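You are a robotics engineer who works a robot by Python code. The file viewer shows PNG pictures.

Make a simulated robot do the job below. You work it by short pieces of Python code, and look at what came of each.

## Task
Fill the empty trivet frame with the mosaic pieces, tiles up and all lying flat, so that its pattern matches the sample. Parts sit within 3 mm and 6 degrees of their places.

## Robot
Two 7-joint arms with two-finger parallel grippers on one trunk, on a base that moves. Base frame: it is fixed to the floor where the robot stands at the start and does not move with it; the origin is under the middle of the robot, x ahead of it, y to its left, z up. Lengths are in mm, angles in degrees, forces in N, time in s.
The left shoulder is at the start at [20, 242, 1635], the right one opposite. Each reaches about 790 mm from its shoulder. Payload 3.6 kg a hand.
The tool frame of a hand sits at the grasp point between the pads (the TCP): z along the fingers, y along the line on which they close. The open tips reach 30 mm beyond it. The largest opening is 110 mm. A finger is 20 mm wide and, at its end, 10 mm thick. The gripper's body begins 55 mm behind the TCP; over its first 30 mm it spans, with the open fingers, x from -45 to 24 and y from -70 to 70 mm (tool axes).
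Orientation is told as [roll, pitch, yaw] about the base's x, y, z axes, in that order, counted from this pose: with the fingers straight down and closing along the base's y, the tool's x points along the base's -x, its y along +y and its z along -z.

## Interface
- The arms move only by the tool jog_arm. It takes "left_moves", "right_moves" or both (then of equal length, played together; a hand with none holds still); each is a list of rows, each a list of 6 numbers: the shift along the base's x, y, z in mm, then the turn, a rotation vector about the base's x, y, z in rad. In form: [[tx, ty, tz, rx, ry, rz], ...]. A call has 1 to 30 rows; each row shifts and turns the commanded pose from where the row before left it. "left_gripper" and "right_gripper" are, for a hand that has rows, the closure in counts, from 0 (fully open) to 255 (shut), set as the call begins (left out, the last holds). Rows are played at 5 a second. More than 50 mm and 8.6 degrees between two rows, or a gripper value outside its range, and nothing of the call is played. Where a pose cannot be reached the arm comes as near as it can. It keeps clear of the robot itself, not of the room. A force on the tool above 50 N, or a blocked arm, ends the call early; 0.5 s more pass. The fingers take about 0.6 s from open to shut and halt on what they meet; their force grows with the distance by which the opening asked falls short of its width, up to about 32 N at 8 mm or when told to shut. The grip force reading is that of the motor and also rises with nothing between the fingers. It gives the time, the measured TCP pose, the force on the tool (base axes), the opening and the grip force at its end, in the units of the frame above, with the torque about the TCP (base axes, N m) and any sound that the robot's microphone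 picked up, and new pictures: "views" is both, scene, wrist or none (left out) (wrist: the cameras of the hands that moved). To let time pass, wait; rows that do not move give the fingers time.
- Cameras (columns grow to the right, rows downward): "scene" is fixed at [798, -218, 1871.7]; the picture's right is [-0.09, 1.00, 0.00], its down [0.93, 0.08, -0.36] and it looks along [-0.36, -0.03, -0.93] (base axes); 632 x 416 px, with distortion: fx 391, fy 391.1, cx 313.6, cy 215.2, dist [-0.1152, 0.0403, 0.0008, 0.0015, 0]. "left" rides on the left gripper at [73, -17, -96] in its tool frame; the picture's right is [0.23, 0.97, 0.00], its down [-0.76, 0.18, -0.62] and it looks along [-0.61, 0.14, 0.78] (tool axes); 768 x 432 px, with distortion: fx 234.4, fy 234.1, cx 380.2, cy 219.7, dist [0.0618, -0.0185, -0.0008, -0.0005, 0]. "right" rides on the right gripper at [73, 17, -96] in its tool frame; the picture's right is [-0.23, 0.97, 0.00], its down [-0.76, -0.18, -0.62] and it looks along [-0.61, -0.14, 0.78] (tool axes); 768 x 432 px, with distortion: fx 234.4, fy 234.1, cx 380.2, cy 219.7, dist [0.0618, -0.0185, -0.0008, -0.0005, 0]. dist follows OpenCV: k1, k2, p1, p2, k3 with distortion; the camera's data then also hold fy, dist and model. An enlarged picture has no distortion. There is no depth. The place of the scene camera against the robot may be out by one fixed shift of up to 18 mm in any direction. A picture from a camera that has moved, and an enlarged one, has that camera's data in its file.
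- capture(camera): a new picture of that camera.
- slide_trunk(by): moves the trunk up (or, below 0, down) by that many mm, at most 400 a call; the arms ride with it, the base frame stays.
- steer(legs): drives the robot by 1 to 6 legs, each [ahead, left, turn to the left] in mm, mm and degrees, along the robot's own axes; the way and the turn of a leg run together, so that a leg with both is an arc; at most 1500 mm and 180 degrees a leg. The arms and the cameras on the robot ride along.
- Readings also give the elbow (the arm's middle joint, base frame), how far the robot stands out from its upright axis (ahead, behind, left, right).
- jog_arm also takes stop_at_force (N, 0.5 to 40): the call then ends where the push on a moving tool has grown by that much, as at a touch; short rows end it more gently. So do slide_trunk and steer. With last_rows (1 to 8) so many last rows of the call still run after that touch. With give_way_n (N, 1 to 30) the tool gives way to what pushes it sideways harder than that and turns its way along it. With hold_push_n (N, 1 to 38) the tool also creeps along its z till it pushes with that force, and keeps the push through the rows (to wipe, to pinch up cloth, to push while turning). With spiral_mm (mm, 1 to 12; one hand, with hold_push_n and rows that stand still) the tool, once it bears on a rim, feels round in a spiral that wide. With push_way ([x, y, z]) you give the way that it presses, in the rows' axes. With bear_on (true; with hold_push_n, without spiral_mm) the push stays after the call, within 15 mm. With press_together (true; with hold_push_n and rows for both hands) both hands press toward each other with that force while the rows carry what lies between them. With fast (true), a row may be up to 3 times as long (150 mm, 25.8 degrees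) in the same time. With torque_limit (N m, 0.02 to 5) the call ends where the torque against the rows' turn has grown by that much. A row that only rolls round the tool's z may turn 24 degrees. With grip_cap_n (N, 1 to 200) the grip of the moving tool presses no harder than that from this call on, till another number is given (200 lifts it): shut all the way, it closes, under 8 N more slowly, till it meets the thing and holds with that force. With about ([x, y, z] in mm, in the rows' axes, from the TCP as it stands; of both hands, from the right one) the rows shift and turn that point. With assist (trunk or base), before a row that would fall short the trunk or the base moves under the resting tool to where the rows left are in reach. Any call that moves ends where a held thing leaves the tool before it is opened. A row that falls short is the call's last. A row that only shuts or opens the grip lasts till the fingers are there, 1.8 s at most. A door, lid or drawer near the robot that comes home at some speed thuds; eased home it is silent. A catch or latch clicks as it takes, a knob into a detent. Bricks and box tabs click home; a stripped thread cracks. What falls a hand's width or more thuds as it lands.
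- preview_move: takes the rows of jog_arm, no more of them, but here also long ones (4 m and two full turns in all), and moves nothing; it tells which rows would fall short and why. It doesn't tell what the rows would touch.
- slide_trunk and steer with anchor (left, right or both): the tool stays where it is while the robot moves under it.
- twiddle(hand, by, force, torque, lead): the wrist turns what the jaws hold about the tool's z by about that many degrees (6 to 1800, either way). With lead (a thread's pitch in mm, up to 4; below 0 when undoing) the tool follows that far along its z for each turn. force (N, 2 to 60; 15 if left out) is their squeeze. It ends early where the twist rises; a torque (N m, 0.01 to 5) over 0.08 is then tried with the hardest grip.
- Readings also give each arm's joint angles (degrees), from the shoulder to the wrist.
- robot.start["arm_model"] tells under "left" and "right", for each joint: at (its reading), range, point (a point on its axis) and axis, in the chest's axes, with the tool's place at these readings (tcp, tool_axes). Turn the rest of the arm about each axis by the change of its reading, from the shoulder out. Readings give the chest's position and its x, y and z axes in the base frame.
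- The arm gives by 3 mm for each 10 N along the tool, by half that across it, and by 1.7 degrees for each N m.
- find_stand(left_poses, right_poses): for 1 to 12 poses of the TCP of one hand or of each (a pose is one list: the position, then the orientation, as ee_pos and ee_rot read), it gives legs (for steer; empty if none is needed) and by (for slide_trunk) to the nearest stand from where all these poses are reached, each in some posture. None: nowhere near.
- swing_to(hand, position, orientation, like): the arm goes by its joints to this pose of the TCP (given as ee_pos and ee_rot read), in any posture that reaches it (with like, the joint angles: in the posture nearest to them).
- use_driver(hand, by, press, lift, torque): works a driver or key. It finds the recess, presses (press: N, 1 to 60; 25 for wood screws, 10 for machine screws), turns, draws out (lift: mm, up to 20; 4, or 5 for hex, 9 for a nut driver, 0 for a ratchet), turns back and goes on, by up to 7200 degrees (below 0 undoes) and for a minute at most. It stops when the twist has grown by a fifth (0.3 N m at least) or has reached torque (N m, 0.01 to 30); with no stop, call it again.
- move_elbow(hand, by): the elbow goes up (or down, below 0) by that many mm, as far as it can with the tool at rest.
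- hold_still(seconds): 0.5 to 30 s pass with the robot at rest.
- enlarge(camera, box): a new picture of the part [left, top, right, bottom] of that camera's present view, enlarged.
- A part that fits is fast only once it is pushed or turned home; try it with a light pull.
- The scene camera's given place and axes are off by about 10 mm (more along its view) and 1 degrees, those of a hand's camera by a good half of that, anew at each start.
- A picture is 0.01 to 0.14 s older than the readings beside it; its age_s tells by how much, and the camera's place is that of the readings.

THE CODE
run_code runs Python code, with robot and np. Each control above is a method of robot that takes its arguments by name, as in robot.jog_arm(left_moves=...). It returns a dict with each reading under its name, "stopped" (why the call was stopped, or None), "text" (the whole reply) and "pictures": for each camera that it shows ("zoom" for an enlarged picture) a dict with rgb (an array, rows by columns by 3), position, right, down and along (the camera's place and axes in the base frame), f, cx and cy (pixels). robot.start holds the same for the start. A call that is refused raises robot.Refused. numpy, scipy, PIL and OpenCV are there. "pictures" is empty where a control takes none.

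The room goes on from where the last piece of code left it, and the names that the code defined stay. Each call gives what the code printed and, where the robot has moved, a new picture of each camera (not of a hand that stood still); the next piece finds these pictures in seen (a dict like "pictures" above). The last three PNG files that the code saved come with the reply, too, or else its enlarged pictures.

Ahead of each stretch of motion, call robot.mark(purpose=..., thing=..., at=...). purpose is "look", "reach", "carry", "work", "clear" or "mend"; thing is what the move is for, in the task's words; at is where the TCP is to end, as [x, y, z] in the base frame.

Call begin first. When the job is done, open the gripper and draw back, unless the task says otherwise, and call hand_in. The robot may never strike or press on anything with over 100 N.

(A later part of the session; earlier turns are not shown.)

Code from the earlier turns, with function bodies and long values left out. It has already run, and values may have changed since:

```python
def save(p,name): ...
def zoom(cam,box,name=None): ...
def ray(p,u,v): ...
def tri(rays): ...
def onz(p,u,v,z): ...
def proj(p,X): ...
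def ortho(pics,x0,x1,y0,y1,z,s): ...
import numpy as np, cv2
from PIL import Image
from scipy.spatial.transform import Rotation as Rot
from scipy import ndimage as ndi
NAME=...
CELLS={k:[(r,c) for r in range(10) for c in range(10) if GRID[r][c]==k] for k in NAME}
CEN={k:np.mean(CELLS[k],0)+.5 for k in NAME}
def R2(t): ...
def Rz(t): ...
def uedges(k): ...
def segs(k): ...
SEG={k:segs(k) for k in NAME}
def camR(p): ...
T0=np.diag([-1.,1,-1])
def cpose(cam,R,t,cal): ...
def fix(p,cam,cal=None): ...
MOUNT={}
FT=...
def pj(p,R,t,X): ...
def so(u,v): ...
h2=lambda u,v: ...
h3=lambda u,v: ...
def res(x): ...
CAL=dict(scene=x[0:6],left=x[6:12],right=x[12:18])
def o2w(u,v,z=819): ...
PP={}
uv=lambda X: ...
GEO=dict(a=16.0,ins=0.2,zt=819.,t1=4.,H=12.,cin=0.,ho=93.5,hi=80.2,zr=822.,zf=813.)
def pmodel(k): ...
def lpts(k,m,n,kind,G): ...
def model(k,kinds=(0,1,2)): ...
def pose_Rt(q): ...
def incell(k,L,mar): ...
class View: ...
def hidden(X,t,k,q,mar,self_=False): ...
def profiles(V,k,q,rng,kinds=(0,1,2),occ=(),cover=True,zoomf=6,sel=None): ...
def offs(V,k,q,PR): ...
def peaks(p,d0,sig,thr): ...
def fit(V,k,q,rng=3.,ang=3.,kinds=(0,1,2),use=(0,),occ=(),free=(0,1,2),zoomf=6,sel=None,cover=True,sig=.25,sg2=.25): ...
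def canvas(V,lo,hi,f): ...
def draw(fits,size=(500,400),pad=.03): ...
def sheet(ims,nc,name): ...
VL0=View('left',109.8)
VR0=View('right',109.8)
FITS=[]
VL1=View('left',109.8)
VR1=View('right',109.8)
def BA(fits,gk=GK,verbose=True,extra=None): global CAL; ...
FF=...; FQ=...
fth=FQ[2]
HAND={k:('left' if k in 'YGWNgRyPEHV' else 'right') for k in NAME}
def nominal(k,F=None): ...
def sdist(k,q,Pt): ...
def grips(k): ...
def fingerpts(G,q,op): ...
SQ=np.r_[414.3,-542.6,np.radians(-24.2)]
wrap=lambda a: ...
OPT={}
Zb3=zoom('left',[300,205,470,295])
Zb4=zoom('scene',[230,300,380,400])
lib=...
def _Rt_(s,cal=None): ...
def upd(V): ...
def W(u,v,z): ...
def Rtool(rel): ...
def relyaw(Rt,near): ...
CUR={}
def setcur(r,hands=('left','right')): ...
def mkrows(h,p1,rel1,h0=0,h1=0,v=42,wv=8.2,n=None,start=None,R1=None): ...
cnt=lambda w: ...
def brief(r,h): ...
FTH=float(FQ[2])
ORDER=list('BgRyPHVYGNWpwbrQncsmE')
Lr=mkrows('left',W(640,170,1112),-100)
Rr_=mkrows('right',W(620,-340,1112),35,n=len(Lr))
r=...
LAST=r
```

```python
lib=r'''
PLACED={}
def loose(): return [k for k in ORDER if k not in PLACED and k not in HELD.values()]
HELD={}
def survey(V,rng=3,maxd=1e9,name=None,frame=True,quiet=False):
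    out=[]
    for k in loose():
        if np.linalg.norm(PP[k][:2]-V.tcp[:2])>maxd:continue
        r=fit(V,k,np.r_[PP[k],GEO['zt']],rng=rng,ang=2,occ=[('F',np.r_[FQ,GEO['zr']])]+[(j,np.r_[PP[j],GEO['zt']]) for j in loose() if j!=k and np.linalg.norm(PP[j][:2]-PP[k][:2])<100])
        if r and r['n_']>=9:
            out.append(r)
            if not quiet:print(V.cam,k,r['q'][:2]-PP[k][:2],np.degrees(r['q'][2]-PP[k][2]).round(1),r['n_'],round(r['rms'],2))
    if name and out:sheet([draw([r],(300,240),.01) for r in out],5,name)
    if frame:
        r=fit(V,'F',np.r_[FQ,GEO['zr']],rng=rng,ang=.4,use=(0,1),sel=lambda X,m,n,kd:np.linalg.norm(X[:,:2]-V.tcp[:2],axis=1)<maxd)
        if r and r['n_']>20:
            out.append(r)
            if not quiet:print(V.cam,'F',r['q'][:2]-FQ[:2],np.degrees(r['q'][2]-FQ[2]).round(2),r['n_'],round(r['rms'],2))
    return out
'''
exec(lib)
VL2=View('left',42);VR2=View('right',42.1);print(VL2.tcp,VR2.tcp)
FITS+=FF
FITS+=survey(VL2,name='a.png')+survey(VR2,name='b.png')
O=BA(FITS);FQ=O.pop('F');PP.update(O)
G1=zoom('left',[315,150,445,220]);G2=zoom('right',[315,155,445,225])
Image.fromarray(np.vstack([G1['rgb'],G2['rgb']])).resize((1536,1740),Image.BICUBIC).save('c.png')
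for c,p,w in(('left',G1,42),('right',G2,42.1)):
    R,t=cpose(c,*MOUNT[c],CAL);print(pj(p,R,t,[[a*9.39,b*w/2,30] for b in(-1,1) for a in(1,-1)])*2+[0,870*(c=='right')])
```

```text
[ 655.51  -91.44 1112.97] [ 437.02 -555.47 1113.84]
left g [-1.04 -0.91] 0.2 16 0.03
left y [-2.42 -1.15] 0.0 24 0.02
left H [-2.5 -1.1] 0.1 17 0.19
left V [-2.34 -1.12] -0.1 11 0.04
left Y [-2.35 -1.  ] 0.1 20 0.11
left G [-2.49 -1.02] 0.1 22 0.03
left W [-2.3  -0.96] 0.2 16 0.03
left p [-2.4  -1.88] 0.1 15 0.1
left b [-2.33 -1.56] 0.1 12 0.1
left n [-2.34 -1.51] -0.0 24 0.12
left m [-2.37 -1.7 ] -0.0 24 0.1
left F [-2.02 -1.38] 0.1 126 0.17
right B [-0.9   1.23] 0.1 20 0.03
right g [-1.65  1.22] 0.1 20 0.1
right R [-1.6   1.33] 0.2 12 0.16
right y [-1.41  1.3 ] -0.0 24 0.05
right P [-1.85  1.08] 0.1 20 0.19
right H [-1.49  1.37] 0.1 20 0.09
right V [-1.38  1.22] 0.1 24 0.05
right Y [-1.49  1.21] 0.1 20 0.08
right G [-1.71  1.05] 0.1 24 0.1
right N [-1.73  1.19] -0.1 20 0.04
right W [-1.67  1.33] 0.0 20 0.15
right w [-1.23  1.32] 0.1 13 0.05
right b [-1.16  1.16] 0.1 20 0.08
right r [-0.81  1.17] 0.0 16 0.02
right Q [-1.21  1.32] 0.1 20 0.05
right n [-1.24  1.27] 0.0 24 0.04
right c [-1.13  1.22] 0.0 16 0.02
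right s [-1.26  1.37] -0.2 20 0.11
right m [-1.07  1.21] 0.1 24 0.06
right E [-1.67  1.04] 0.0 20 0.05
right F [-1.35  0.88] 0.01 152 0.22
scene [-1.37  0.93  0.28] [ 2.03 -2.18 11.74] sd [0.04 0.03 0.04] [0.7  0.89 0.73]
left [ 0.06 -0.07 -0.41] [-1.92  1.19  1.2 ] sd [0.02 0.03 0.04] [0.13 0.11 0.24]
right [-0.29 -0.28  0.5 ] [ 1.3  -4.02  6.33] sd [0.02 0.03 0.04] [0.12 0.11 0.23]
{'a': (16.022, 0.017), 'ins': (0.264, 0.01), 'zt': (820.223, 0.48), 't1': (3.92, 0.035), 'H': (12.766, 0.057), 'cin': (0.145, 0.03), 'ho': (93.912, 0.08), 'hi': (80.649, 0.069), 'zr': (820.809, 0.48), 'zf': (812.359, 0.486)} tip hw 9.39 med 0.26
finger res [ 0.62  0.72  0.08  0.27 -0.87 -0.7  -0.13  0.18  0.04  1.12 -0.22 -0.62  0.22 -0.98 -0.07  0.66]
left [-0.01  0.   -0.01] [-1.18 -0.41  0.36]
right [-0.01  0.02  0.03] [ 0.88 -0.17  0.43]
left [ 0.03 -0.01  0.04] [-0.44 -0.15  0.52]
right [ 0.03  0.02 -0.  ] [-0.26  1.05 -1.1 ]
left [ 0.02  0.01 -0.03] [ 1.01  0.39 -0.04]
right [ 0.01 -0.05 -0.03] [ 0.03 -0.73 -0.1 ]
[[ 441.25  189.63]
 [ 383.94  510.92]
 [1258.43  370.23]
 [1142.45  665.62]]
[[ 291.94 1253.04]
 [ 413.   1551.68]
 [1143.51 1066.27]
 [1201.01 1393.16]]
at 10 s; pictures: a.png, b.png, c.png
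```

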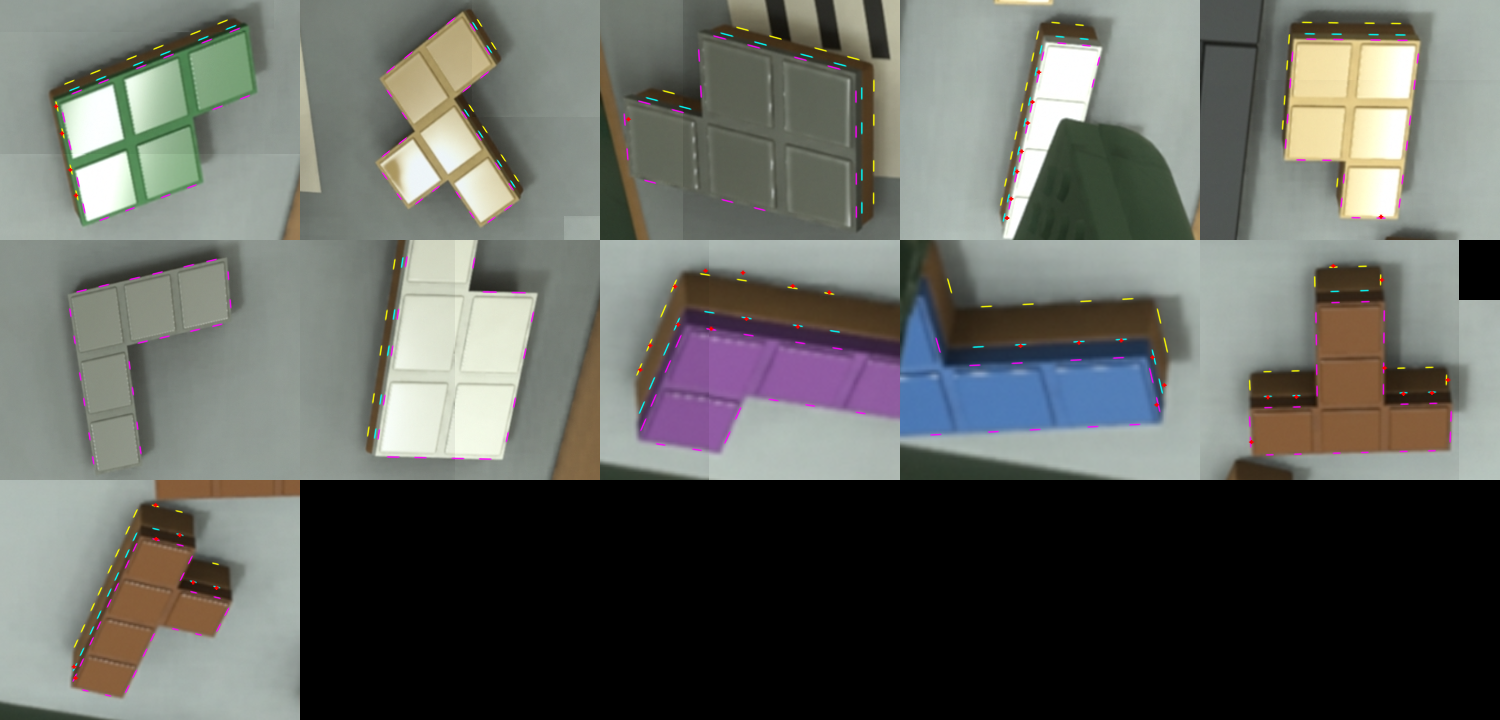

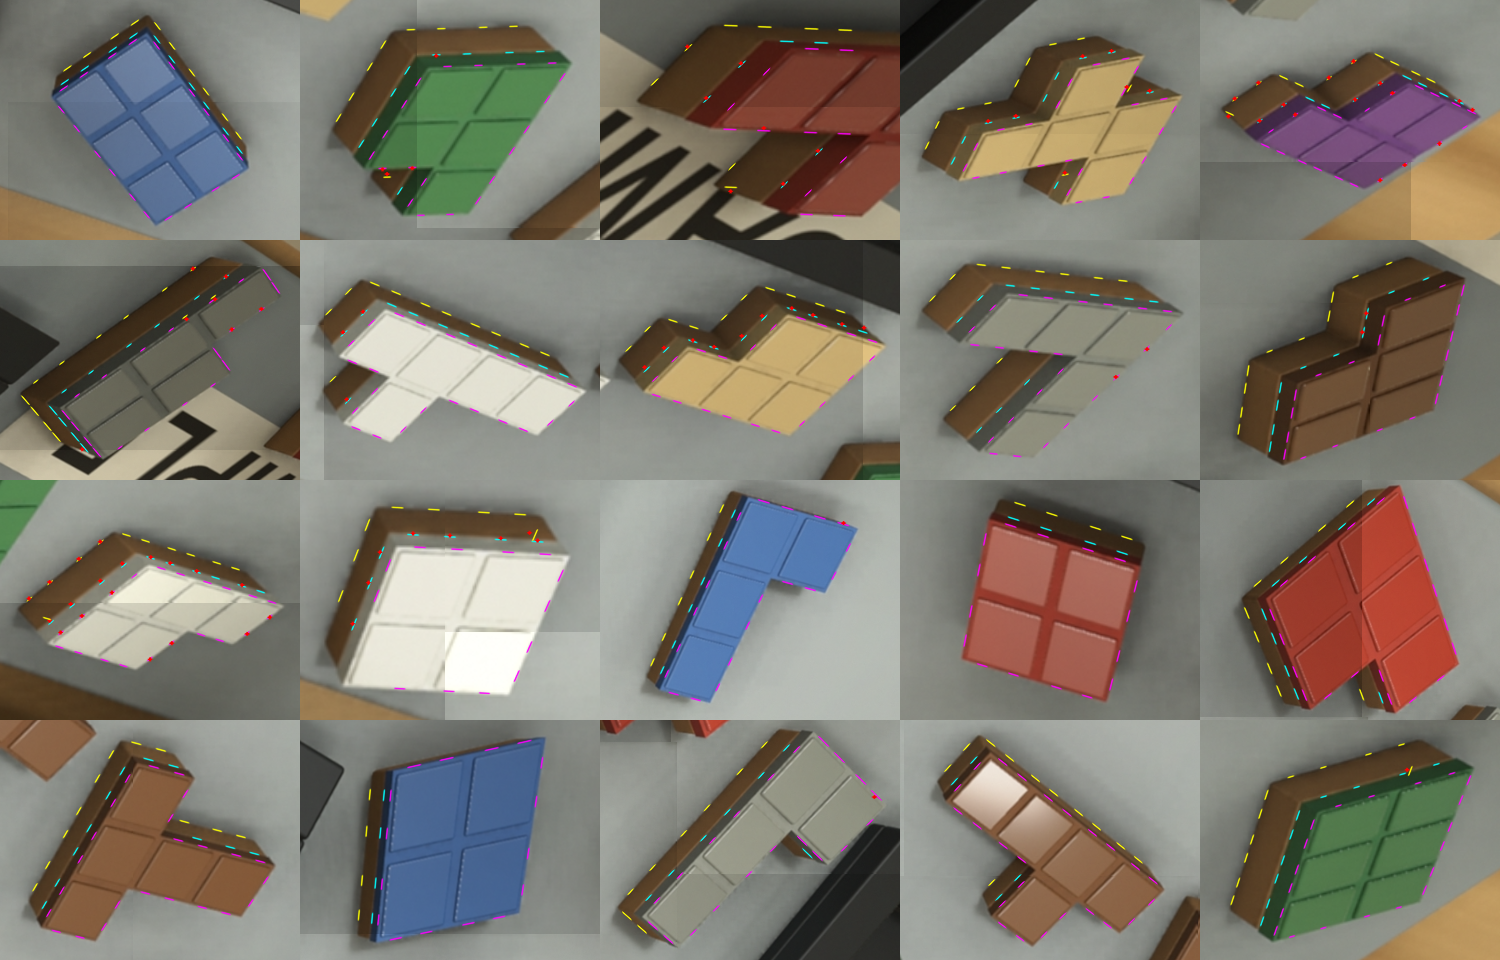

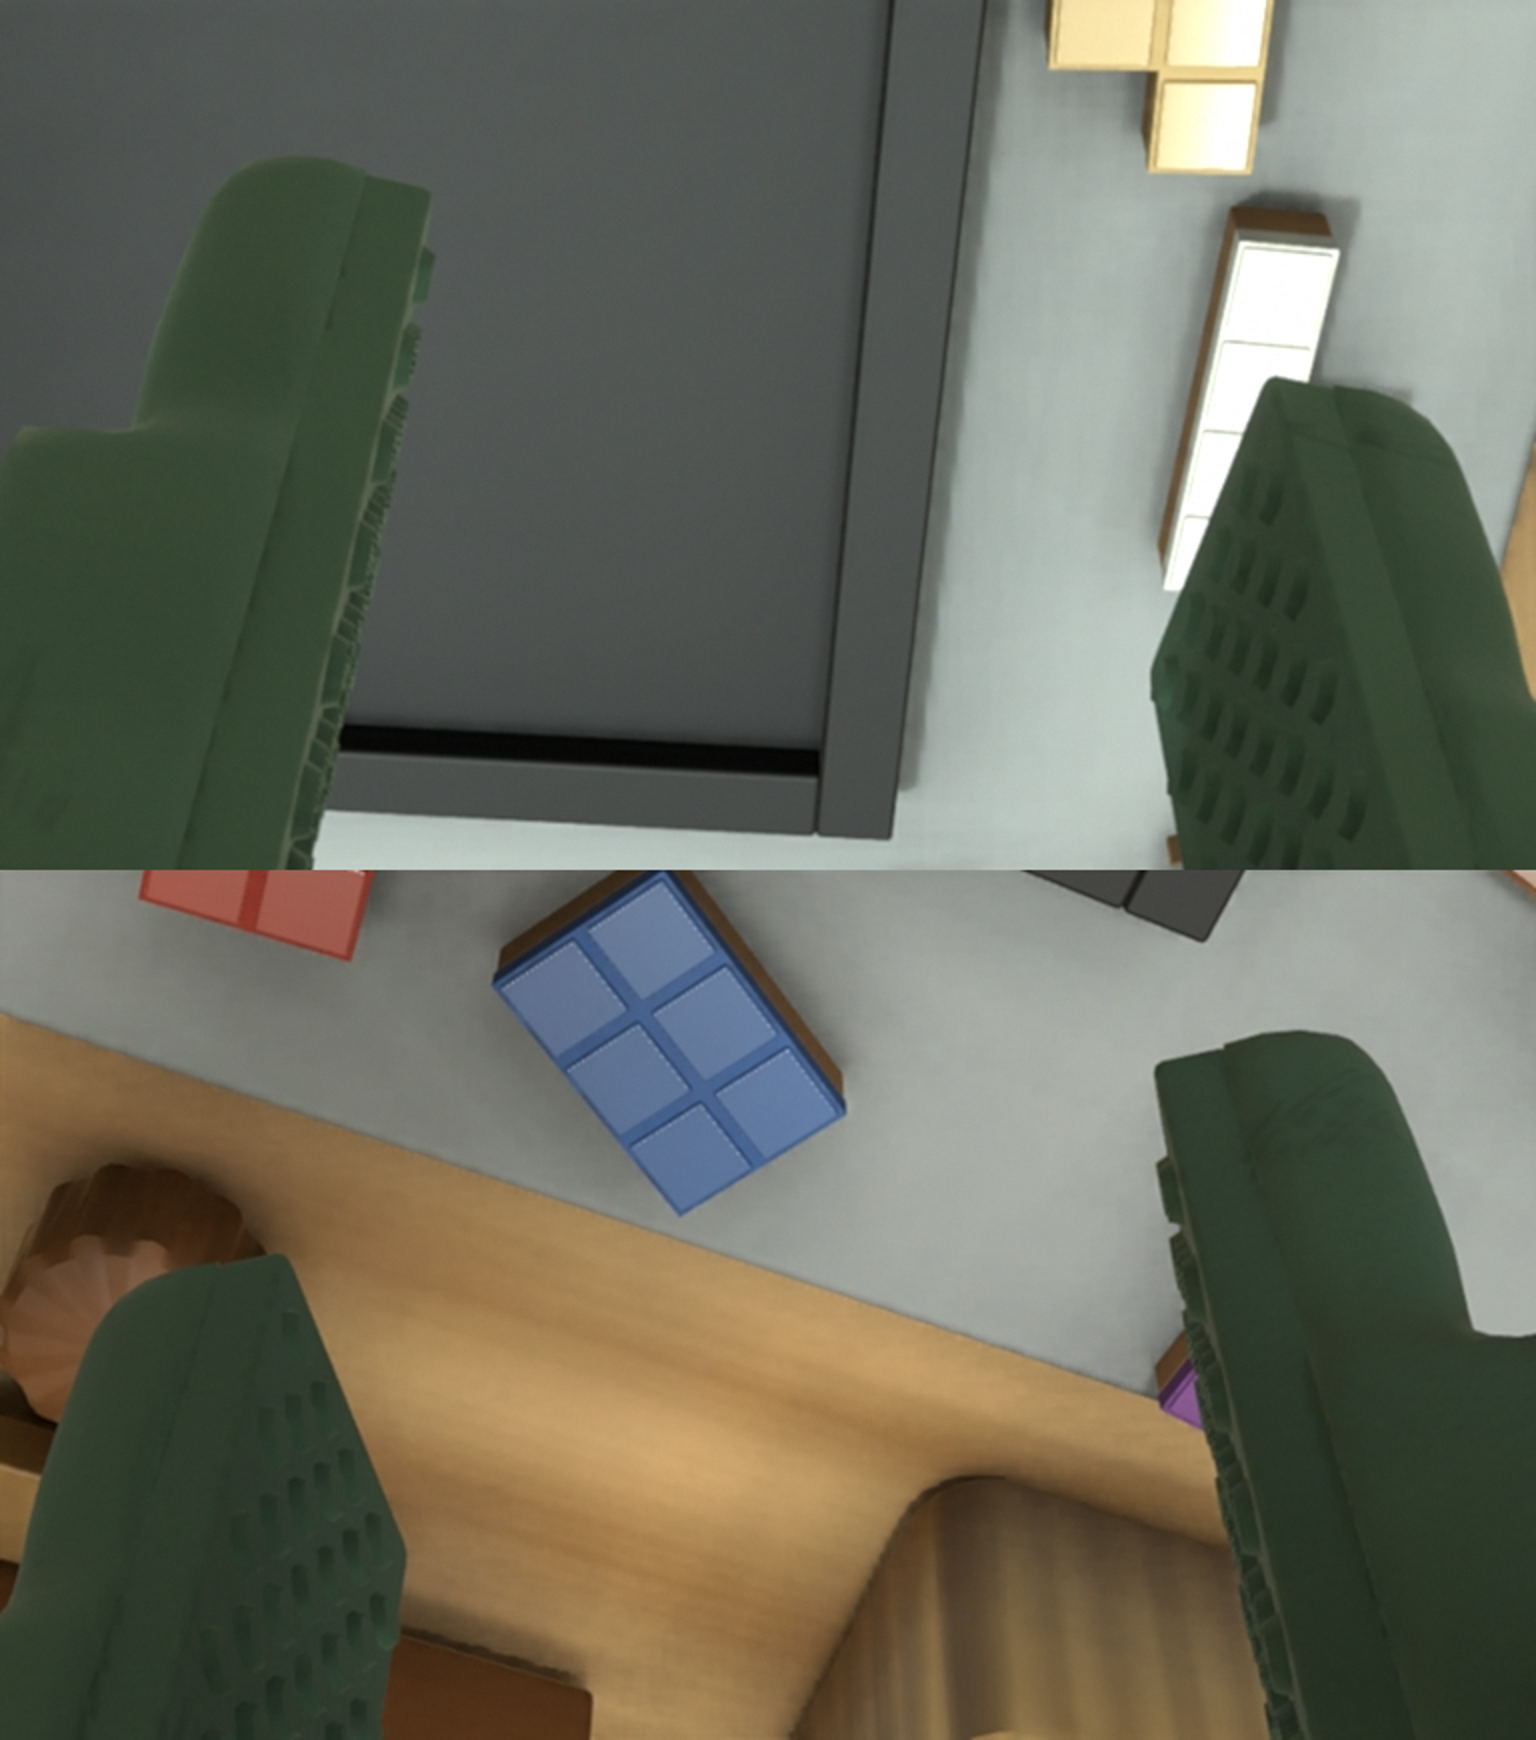

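```python
G1['hw']=21.0;G2['hw']=21.05
FT+=[('left',G1,(1,-1),h3(432,189)),('left',G1,(1,1),h3(1268,375)),('left',G1,(-1,1),h3(1150,668)),('right',G2,(1,-1),h3(285,383)),('right',G2,(-1,-1),h3(408,685)),('right',G2,(1,1),h3(1154,194))]
s3=open('lib3.py').read().replace("sg[1]*p.get('hw',54.9)","sg[1]*(p.get('hw',54.9)+G['dw'])").replace("'zr','zf']","'zr','zf','dw']").replace("V.dv=x[iv+6*i:][:6]","V.dv=x[iv+6*i:][:6].copy();upd(V)")
open('lib3.py','w').write(s3);exec(s3);GEO['dw']=.5
O=BA(FITS);FQ=O.pop('F');PP.update(O)
robot.mark(purpose='reach',thing='blue 2x3 mosaic piece',at=W(735,-313,844).tolist())
r=robot.slide_trunk(by=-205);print(r['text']);setcur(r);LAST=r
```

```text
scene [-1.37  0.94  0.28] [ 2.33 -3.23 10.09] sd [0.04 0.03 0.04] [0.7  0.91 0.8 ]
left [ 0.06 -0.07 -0.41] [-1.93  1.44 -0.65] sd [0.02 0.03 0.04] [0.11 0.11 0.45]
right [-0.3  -0.28  0.5 ] [ 1.29 -3.79  4.47] sd [0.02 0.03 0.04] [0.11 0.1  0.44]
{'a': (16.031, 0.017), 'ins': (0.264, 0.01), 'zt': (821.603, 0.556), 't1': (3.922, 0.035), 'H': (12.771, 0.057), 'cin': (0.145, 0.03), 'ho': (93.962, 0.08), 'hi': (80.693, 0.069), 'zr': (822.189, 0.556), 'zf': (813.736, 0.561), 'dw': (0.737, 0.134)} tip hw 9.52 med 0.25
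finger res [ 0.39  0.75 -0.12  0.38 -0.73 -0.64 -0.03  0.3   0.19  1.04 -0.07 -0.67  0.4  -1.13  0.11  0.55  0.06 -0.2  -0.13 -0.57  0.2   0.05 -0.17  0.5  -0.48 -0.35
  0.03  0.03]
left [-0.01  0.   -0.01] [-1.01  0.25  0.34]
right [-0.01  0.02  0.03] [ 1.   -0.24  0.46]
left [ 0.03 -0.01  0.04] [-0.16  0.05  0.5 ]
right [ 0.03  0.02 -0.01] [-0.33  0.62 -1.07]
left [ 0.02  0.01 -0.03] [ 0.25 -0.11 -0.07]
right [ 0.01 -0.05 -0.03] [ 0.3  -0.59 -0.12]
t: 12.9
left_ee_pos: [654.1, -92.0, 908.0]
left_ee_rot: [0.0, -0.2, -122.8]
left_ft_force: [-0.1, 0.7, 1.1]
left_moment: [0.01, 0.02, -0.03]
left_gripper_width: 42.0
left_finger_force: 0.0
left_joint angles: [55.0, 36.9, -74.0, 102.5, 92.1, -106.2, -5.0]
left_elbow: [600.1, 191.6, 1124.0]
right_ee_pos: [437.0, -556.4, 908.8]
right_ee_rot: [-0.1, -0.1, 11.8]
right_ft_force: [-0.4, 1.0, 0.7]
right_moment: [0.01, 0.03, 0.01]
right_gripper_width: 42.1
right_finger_force: 0.1
right_joint angles: [24.7, 54.2, -35.0, 106.3, 91.2, -110.5, 34.8]
right_elbow: [150.0, -583.9, 1111.4]
trunk travel left (down, up): [-401.0, 362.0]
robot x, y, heading: [208.6, -80.4, -22.6]
stands out: [475.0, 308.0, 477.0, 564.0]
chest position: [230.7, -94.5, 1287.5]
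chest axes: [[0.9221, -0.38, -0.0722], [0.381, 0.9246, 0.0], [0.0668, -0.0275, 0.9974]]
at 13 s; pictures: scene, right, left
```

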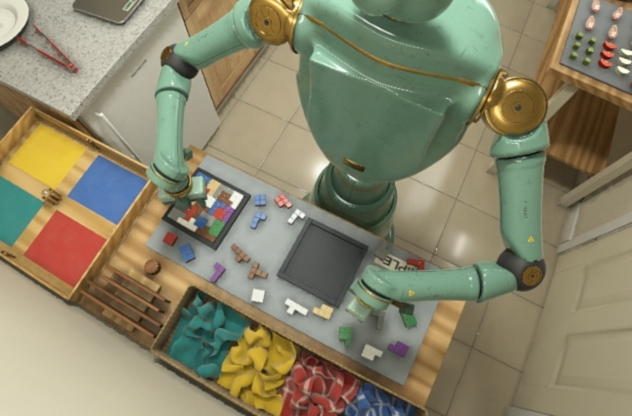

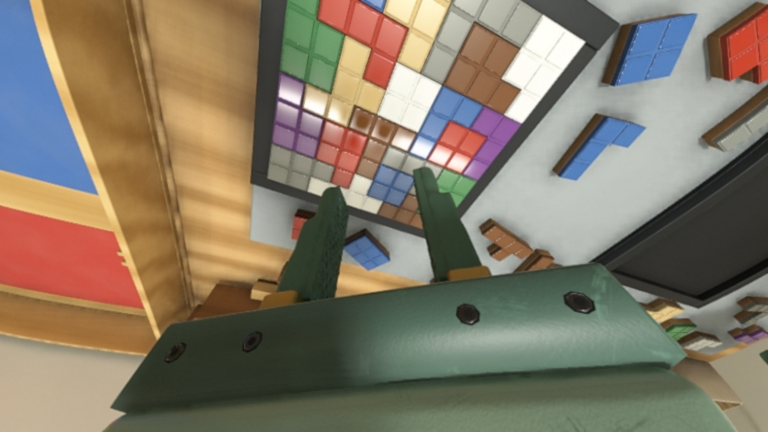

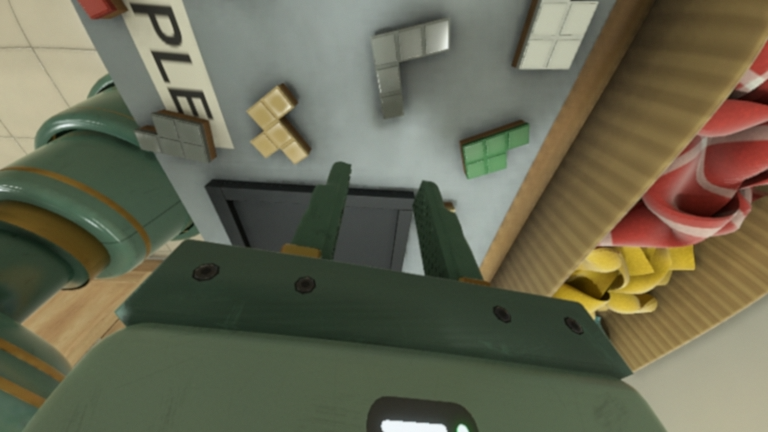

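```python
VL3=View('left',42);VR3=View('right',42.1);print(VL3.tcp,VR3.tcp)
FITS+=survey(VL3,name='a.png',maxd=260)+survey(VR3,maxd=260,frame=False)
O=BA(FITS);FQ=O.pop('F');PP.update(O)
SQ[:2]+=PP['c'][:2]-[381.1,-390.3]
fs=[]
for k in 'gRywbNnQ':
    r=fit(VR3,k,np.r_[nominal(k,SQ),GEO['zf']+GEO['H']],rng=2.5,kinds=(0,),free=(0,1,2,3));fs.append(r)
    print(k,r['q'][:2]-nominal(k,SQ)[:2],np.degrees(r['q'][2]).round(2),r['q'][3].round(2),r['n_'],round(r['rms'],2))
Image.fromarray(draw(fs,(1500,1200))).save('b.png')
Image.fromarray(draw([r for r in FITS if r['V'] is VL3 and r['k']=='g'],(1200,900))).save('c.png')
```

```text
[654.68 -91.38 906.91] [ 437.67 -555.23  909.23]
left g [-0.02  0.59] -0.1 20 0.11
left y [0.78 0.37] -0.1 24 0.09
left H [1.03 0.41] -0.1 17 0.11
left G [-0.92  0.36] 0.1 18 0.12
left W [-0.21  0.47] -0.1 12 0.1
left F [0.39 0.61] -0.02 51 0.22
right B [1.1  0.28] -0.0 18 0.03
right b [1.13 0.88] -0.2 20 0.04
right Q [1.08 1.15] -0.0 10 0.03
right c [0.99 0.95] -0.0 16 0.01
right m [1.3  0.56] -0.0 21 0.06
scene [-1.36  0.94  0.28] [ 2.37 -2.87  9.93] sd [0.04 0.03 0.04] [0.66 0.88 0.75]
left [ 0.08 -0.05 -0.41] [-1.98  1.5  -0.67] sd [0.02 0.03 0.03] [0.11 0.11 0.43]
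right [-0.31 -0.28  0.49] [ 1.29 -3.82  4.5 ] sd [0.02 0.03 0.03] [0.1  0.1  0.43]
{'a': (16.035, 0.014), 'ins': (0.279, 0.008), 'zt': (821.463, 0.455), 't1': (4.001, 0.029), 'H': (12.804, 0.051), 'cin': (0.138, 0.027), 'ho': (93.969, 0.069), 'hi': (80.724, 0.059), 'zr': (822.064, 0.455), 'zf': (813.618, 0.458), 'dw': (0.737, 0.13)} tip hw 9.52 med 0.27
finger res [ 0.46  0.69 -0.1   0.32 -0.82 -0.65 -0.11  0.28  0.12  1.01 -0.14 -0.7   0.51 -1.03  0.18  0.65  0.1  -0.24 -0.16 -0.59  0.16  0.03 -0.18  0.5  -0.5  -0.34
  0.08  0.08]
left [-0.01 -0.02 -0.02] [-0.9   0.42  0.26]
right [-0.01  0.03  0.02] [ 1.15 -0.22  0.47]
left [ 0.01 -0.03  0.03] [0.04 0.19 0.4 ]
right [ 0.03  0.02 -0.02] [-0.19  0.62 -1.04]
left [-0.    0.02 -0.04] [ 0.44  0.08 -0.2 ]
right [ 0.01 -0.03 -0.04] [ 0.51 -0.56 -0.13]
left [ 0.04 -0.04  0.04] [-0.26 -0.17  0.8 ]
right [-0.02 -0.03  0.04] [-0.75 -0.37 -0.5 ]
g [0.36 0.13] -24.24 826.13 14 0.05
R [ 0.11 -0.34] -24.24 826.41 15 0.01
y [ 0.08 -0.34] -24.23 826.56 24 0.01
w [ 0.07 -0.36] -24.29 826.68 16 0.01
b [ 0.1  -0.35] -24.27 826.56 20 0.02
N [0.44 0.39] -24.28 826.1 20 0.04
n [-0.34 -0.09] -24.26 826.03 24 0.14
Q [ 0.04 -0.36] -24.29 826.69 18 0.01
at 13 s; pictures: a.png, b.png, c.png
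```

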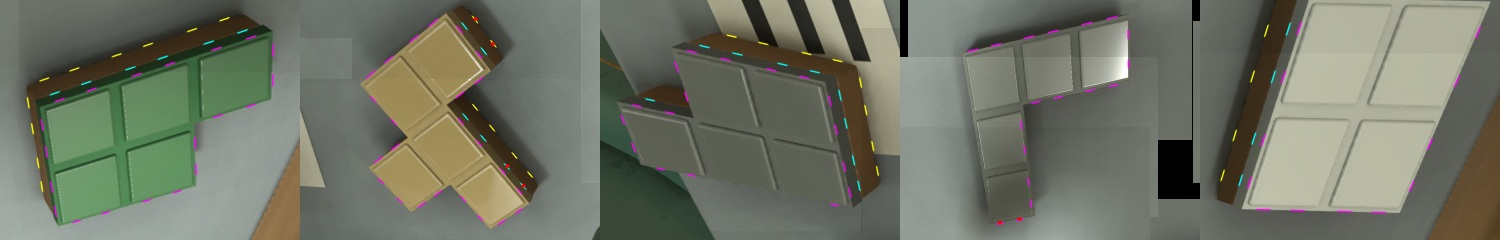

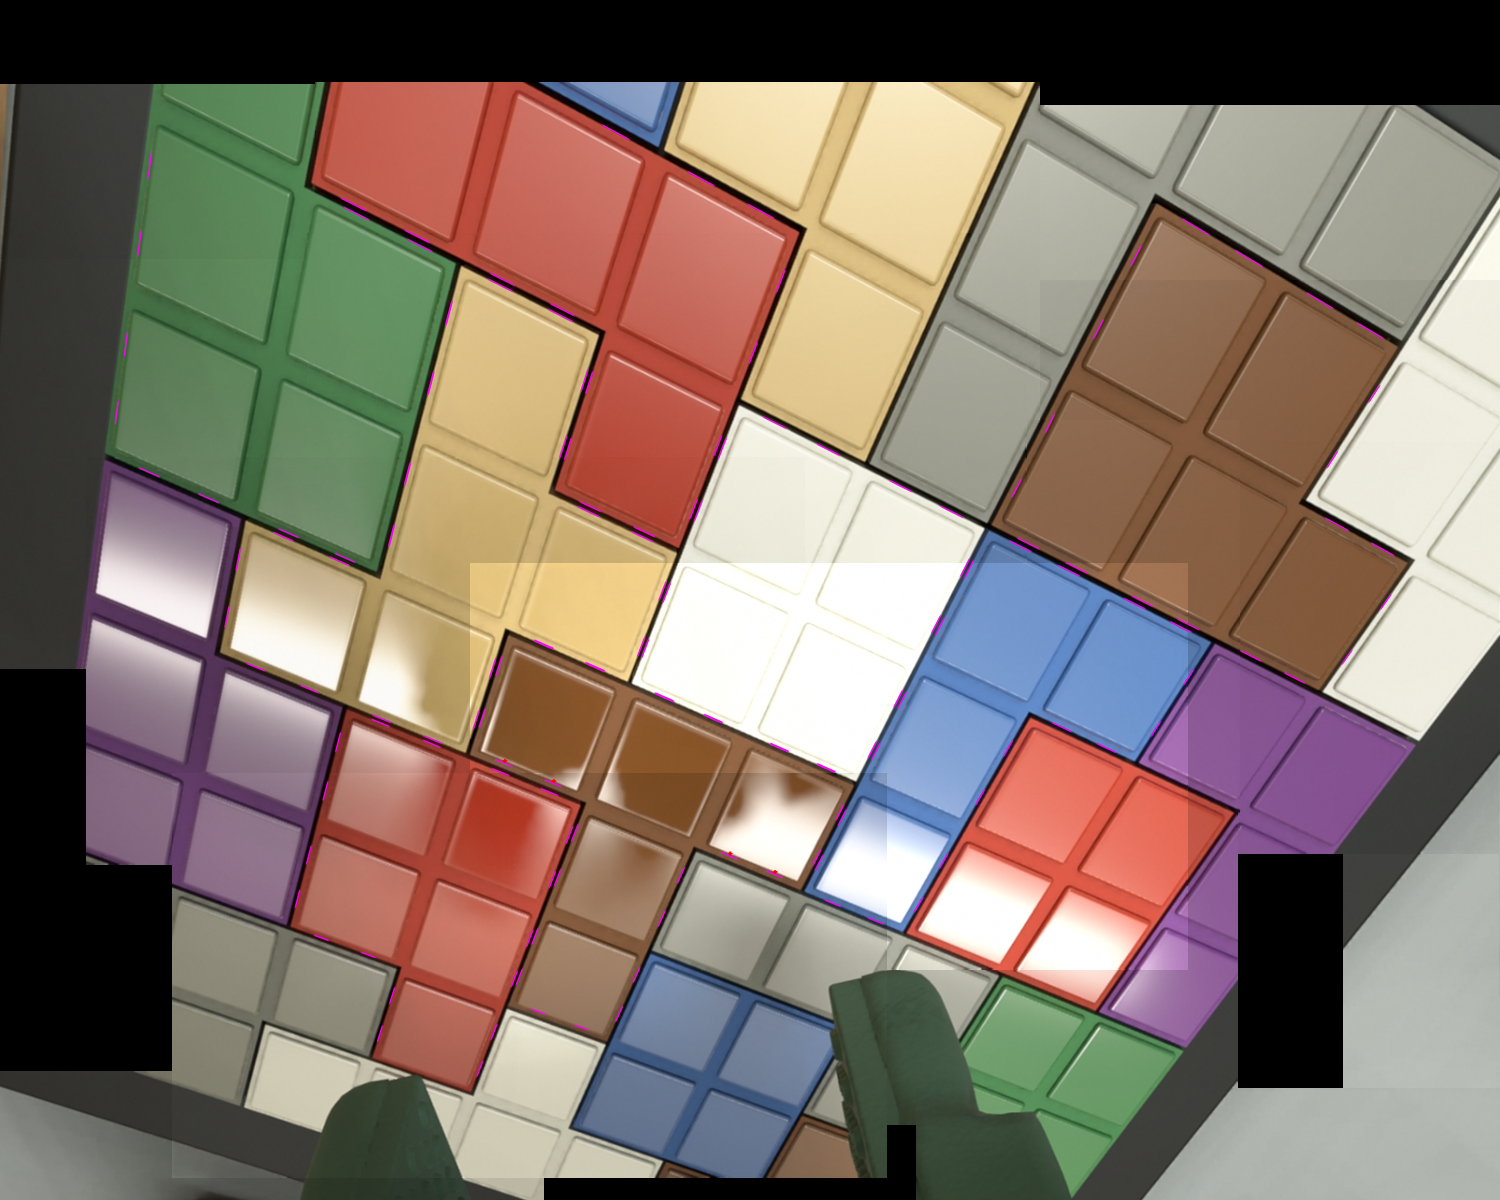

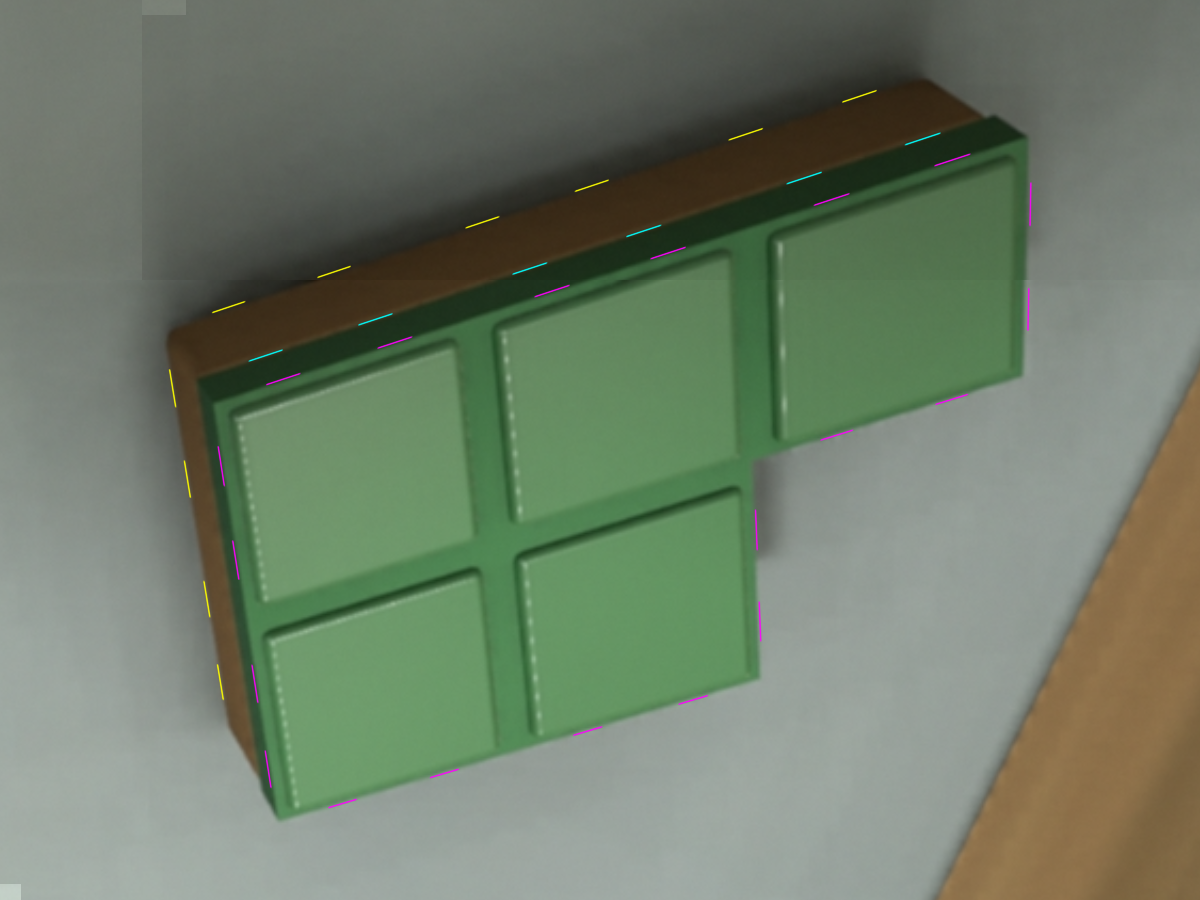

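```python
lib=r'''
def lpts(k,m,n,kind,G):
    if k=='F':
        h=np.choose(kind,[G['ho'],G['hi'],G['hb']]);z=np.where(kind==2,G['zf']-G['zr'],0.)
        return np.c_[m+n*h[:,None],z]
    ins=np.choose(kind,[G['ins'],G['ins'],G['ins']+G['cin'],G['pin']]);z=np.choose(kind,[0,-G['t1'],-G['H'],G['ph']])
    return np.c_[m*G['a']-n*ins[:,None],z]
_MC={}
def model(k,kinds=(0,1,2)):
    if (k,kinds) in _MC:return _MC[k,kinds]
    M=[];N=[];K=[]
    if k=='F':
        for n in [(1,0),(-1,0),(0,1),(0,-1)]:
            for s in np.arange(-72,73,8.):
                for kd in kinds:
                    if kd<3:M.append((-n[1]*s,n[0]*s));N.append(n);K.append(kd)
    else:
        for kd in kinds:
            if kd<3:M+=list(SEG[k][0]);N+=list(SEG[k][1]);K+=[kd]*len(SEG[k][0])
            else:
                for c in CELLS[k]:
                    for n in [(1,0),(-1,0),(0,1),(0,-1)]:M.append(np.array(c)+.5+.5*np.array(n)-CEN[k]);N.append(n);K.append(3)
    _MC[k,kinds]=np.array(M),np.array(N,float),np.array(K);return _MC[k,kinds]
ALLK=(0,1,2,3)
def scoreprof(p,k,blur):
    g=p['g'];px=p['sc']*p['f']*2
    if p['kd']==3:g=ndi.maximum_filter1d(g,max(1,int(.3*px)))
    g=np.sqrt(np.minimum(g,30))
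    if blur:g=ndi.gaussian_filter1d(g,max(blur*px,.1))
    return g*(1 if k=='F' else [1,.6,.5,1.6][p['kd']])
def grid(*axes): return np.stack(np.meshgrid(*axes,indexing='ij'),-1).reshape(-1,len(axes))
def search(V,k,q,rng,ang,zr=0,occ=(),cover=True,kinds=ALLK):
    q=np.array(q,float)
    for it,(a,b,c,blur) in enumerate([(rng,ang,zr,.12),(.3,.5,min(zr,.5),0.03)]):
        PR=profiles(V,k,q,a*1.4+2+.5*b,kinds,occ,cover and it==0)
        if len(PR)<8:return None
        Rc,t=V.Rt_();o=pose_Rt(q)[1];al=np.zeros(len(q));al[:2]=(o-t)[:2]/(o-t)[2];al[3]=1
        B=np.vstack([np.eye(len(q))[:3],al])
        J=np.stack([offs(V,k,q+B[j]*e,PR)/e for j,e in((0,.1),(1,.1),(2,.002),(3,.1))],1)
        g1=np.linspace(-a,a,2*int(min(14,a/(.2 if it==0 else .06)))+1)
        D=grid(g1,g1,np.radians(np.linspace(-b,b,max(5,2*int(b/.5)+1))),np.linspace(-c,c,5 if c else 1));S=np.zeros(len(D))
        for p,j in zip(PR,J):S+=np.interp(D@j,p['d'],scoreprof(p,k,blur))
        q+=D[S.argmax()]@B
    return q
def fit2(V,k,q,rng=1.5,ang=2,zr=0,occ=(),free=(0,1,2),kinds=ALLK,cover=True,use=(0,)):
    q=search(V,k,q,rng,ang,zr,occ,cover,kinds)
    if q is None:return None
    return fit(V,k,q,rng=0,kinds=kinds,occ=occ,free=free,cover=False,sig=.13,sg2=.25,use=use)
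'''
open('lib5.py','w').write(lib);exec(lib)
GEO.update(pin=1.25,ph=.3,hb=GEO['hi'],zp=826.5)
NF=[]
for r in FITS:
    if r['k']=='F':r2=fit(r['V'],'F',np.r_[FQ,GEO['zr']],rng=0,use=(0,1),cover=False,sig=.2,sg2=.4,occ=[(k,np.r_[PP[k],GEO['zt']]) for k in 'sY'])
    else:r2=fit(r['V'],r['k'],np.r_[PP[r['k']],GEO['zt']],rng=0,kinds=ALLK,cover=False,sig=.15,sg2=.3,occ=[('F',np.r_[FQ,GEO['zr']])])
    if r2:NF.append(r2)
for V in(VR3,VR2,VL1):
  for k in 'gRywbNnQPpr':
    r=fit2(V,k,np.r_[nominal(k,SQ),GEO['zp']],kinds=(0,3))
    if r:
        r['id']='S'+k;r['placed']=True;NF.append(r)
        if V is VR3:print(k,r['q'][:2]-nominal(k,SQ)[:2],np.degrees(r['q'][2]).round(2),r['n_'],round(r['rms'],2),np.percentile(r['e'][r['kd']==3],[10,50,90]))
FITS=NF
s3=open('lib3.py').read().replace("G['zf']+G['H'] if","G['zp'] if").replace("'zf','dw']","'zf','dw','pin','ph','hb','zp']")
open('lib3.py','w').write(s3);exec(s3)
def runBA(**kw):
    global FQ
    O=BA(FITS,**kw);FQ=O['F']
    for k in PP:PP[k]=O[k]
    return O
O=runBA()
```

```text
g [ 0.07 -0.35] -24.24 14 0.01 [-0.18 -0.1  -0.06]
R [ 0.1  -0.34] -24.25 15 0.01 [-0.22 -0.14 -0.11]
y [ 0.09 -0.35] -24.24 24 0.01 [-0.17 -0.05 -0.  ]
w [ 0.11 -0.34] -24.3 16 0.02 [-0.02  0.    0.05]
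b [ 0.12 -0.34] -24.27 20 0.02 [-0.2  -0.1   0.04]
N [ 0.12 -0.33] -24.27 20 0.02 [-0.25 -0.1   0.06]
n [ 0.11 -0.36] -24.26 24 0.01 [-0.2  -0.12 -0.08]
Q [ 0.11 -0.4 ] -24.25 18 0.02 [-0.19 -0.12 -0.  ]
P [ 0.11 -0.39] -24.21 20 0.02 [-0.24 -0.13  0.01]
p [ 0.14 -0.33] -24.24 20 0.02 [-0.19 -0.09  0.03]
r [ 0.12 -0.34] -24.24 16 0.03 [-0.27 -0.07  0.04]
scene [-1.4   0.92  0.28] [ 2.64 -3.59 10.  ] sd [0.04 0.03 0.04] [0.63 0.83 0.75]
left [ 0.08 -0.06 -0.41] [-1.96  1.51 -0.65] sd [0.02 0.03 0.03] [0.11 0.11 0.43]
right [-0.3  -0.28  0.49] [ 1.3  -3.81  4.5 ] sd [0.02 0.03 0.03] [0.1  0.1  0.43]
{'a': (16.038, 0.013), 'ins': (0.281, 0.006), 'zt': (821.462, 0.454), 't1': (4.004, 0.029), 'H': (12.836, 0.049), 'cin': (0.148, 0.026), 'ho': (93.982, 0.069), 'hi': (80.808, 0.059), 'zr': (821.993, 0.455), 'zf': (814.036, 0.459), 'dw': (0.734, 0.13), 'pin': (1.333, 0.009), 'ph': (0.595, 0.02), 'hb': (80.386, 0.061), 'zp': (826.566, 0.456)} tip hw 9.52 med 0.28
finger res [ 0.44  0.69 -0.1   0.32 -0.8  -0.64 -0.09  0.29  0.14  1.02 -0.12 -0.69  0.5  -1.05  0.18  0.63  0.09 -0.24 -0.16 -0.59  0.16  0.03 -0.17  0.5  -0.49 -0.34
  0.06  0.08]
left [-0.02 -0.02 -0.02] [-0.91  0.44  0.18]
right [0.   0.03 0.02] [ 1.24 -0.32  0.49]
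left [ 0.02 -0.02  0.03] [0.04 0.16 0.43]
right [ 0.02  0.01 -0.02] [-0.27  0.71 -1.04]
left [-0.01  0.01 -0.04] [ 0.36  0.12 -0.23]
right [ 0.02 -0.02 -0.03] [ 0.63 -0.61 -0.08]
left [ 0.04 -0.03  0.02] [-0.22 -0.19  0.79]
right [-0.03 -0.04  0.02] [-0.83 -0.33 -0.49]
at 13 s; pictures: 190_zoom.png, 191_zoom.png, 192_zoom.png
```

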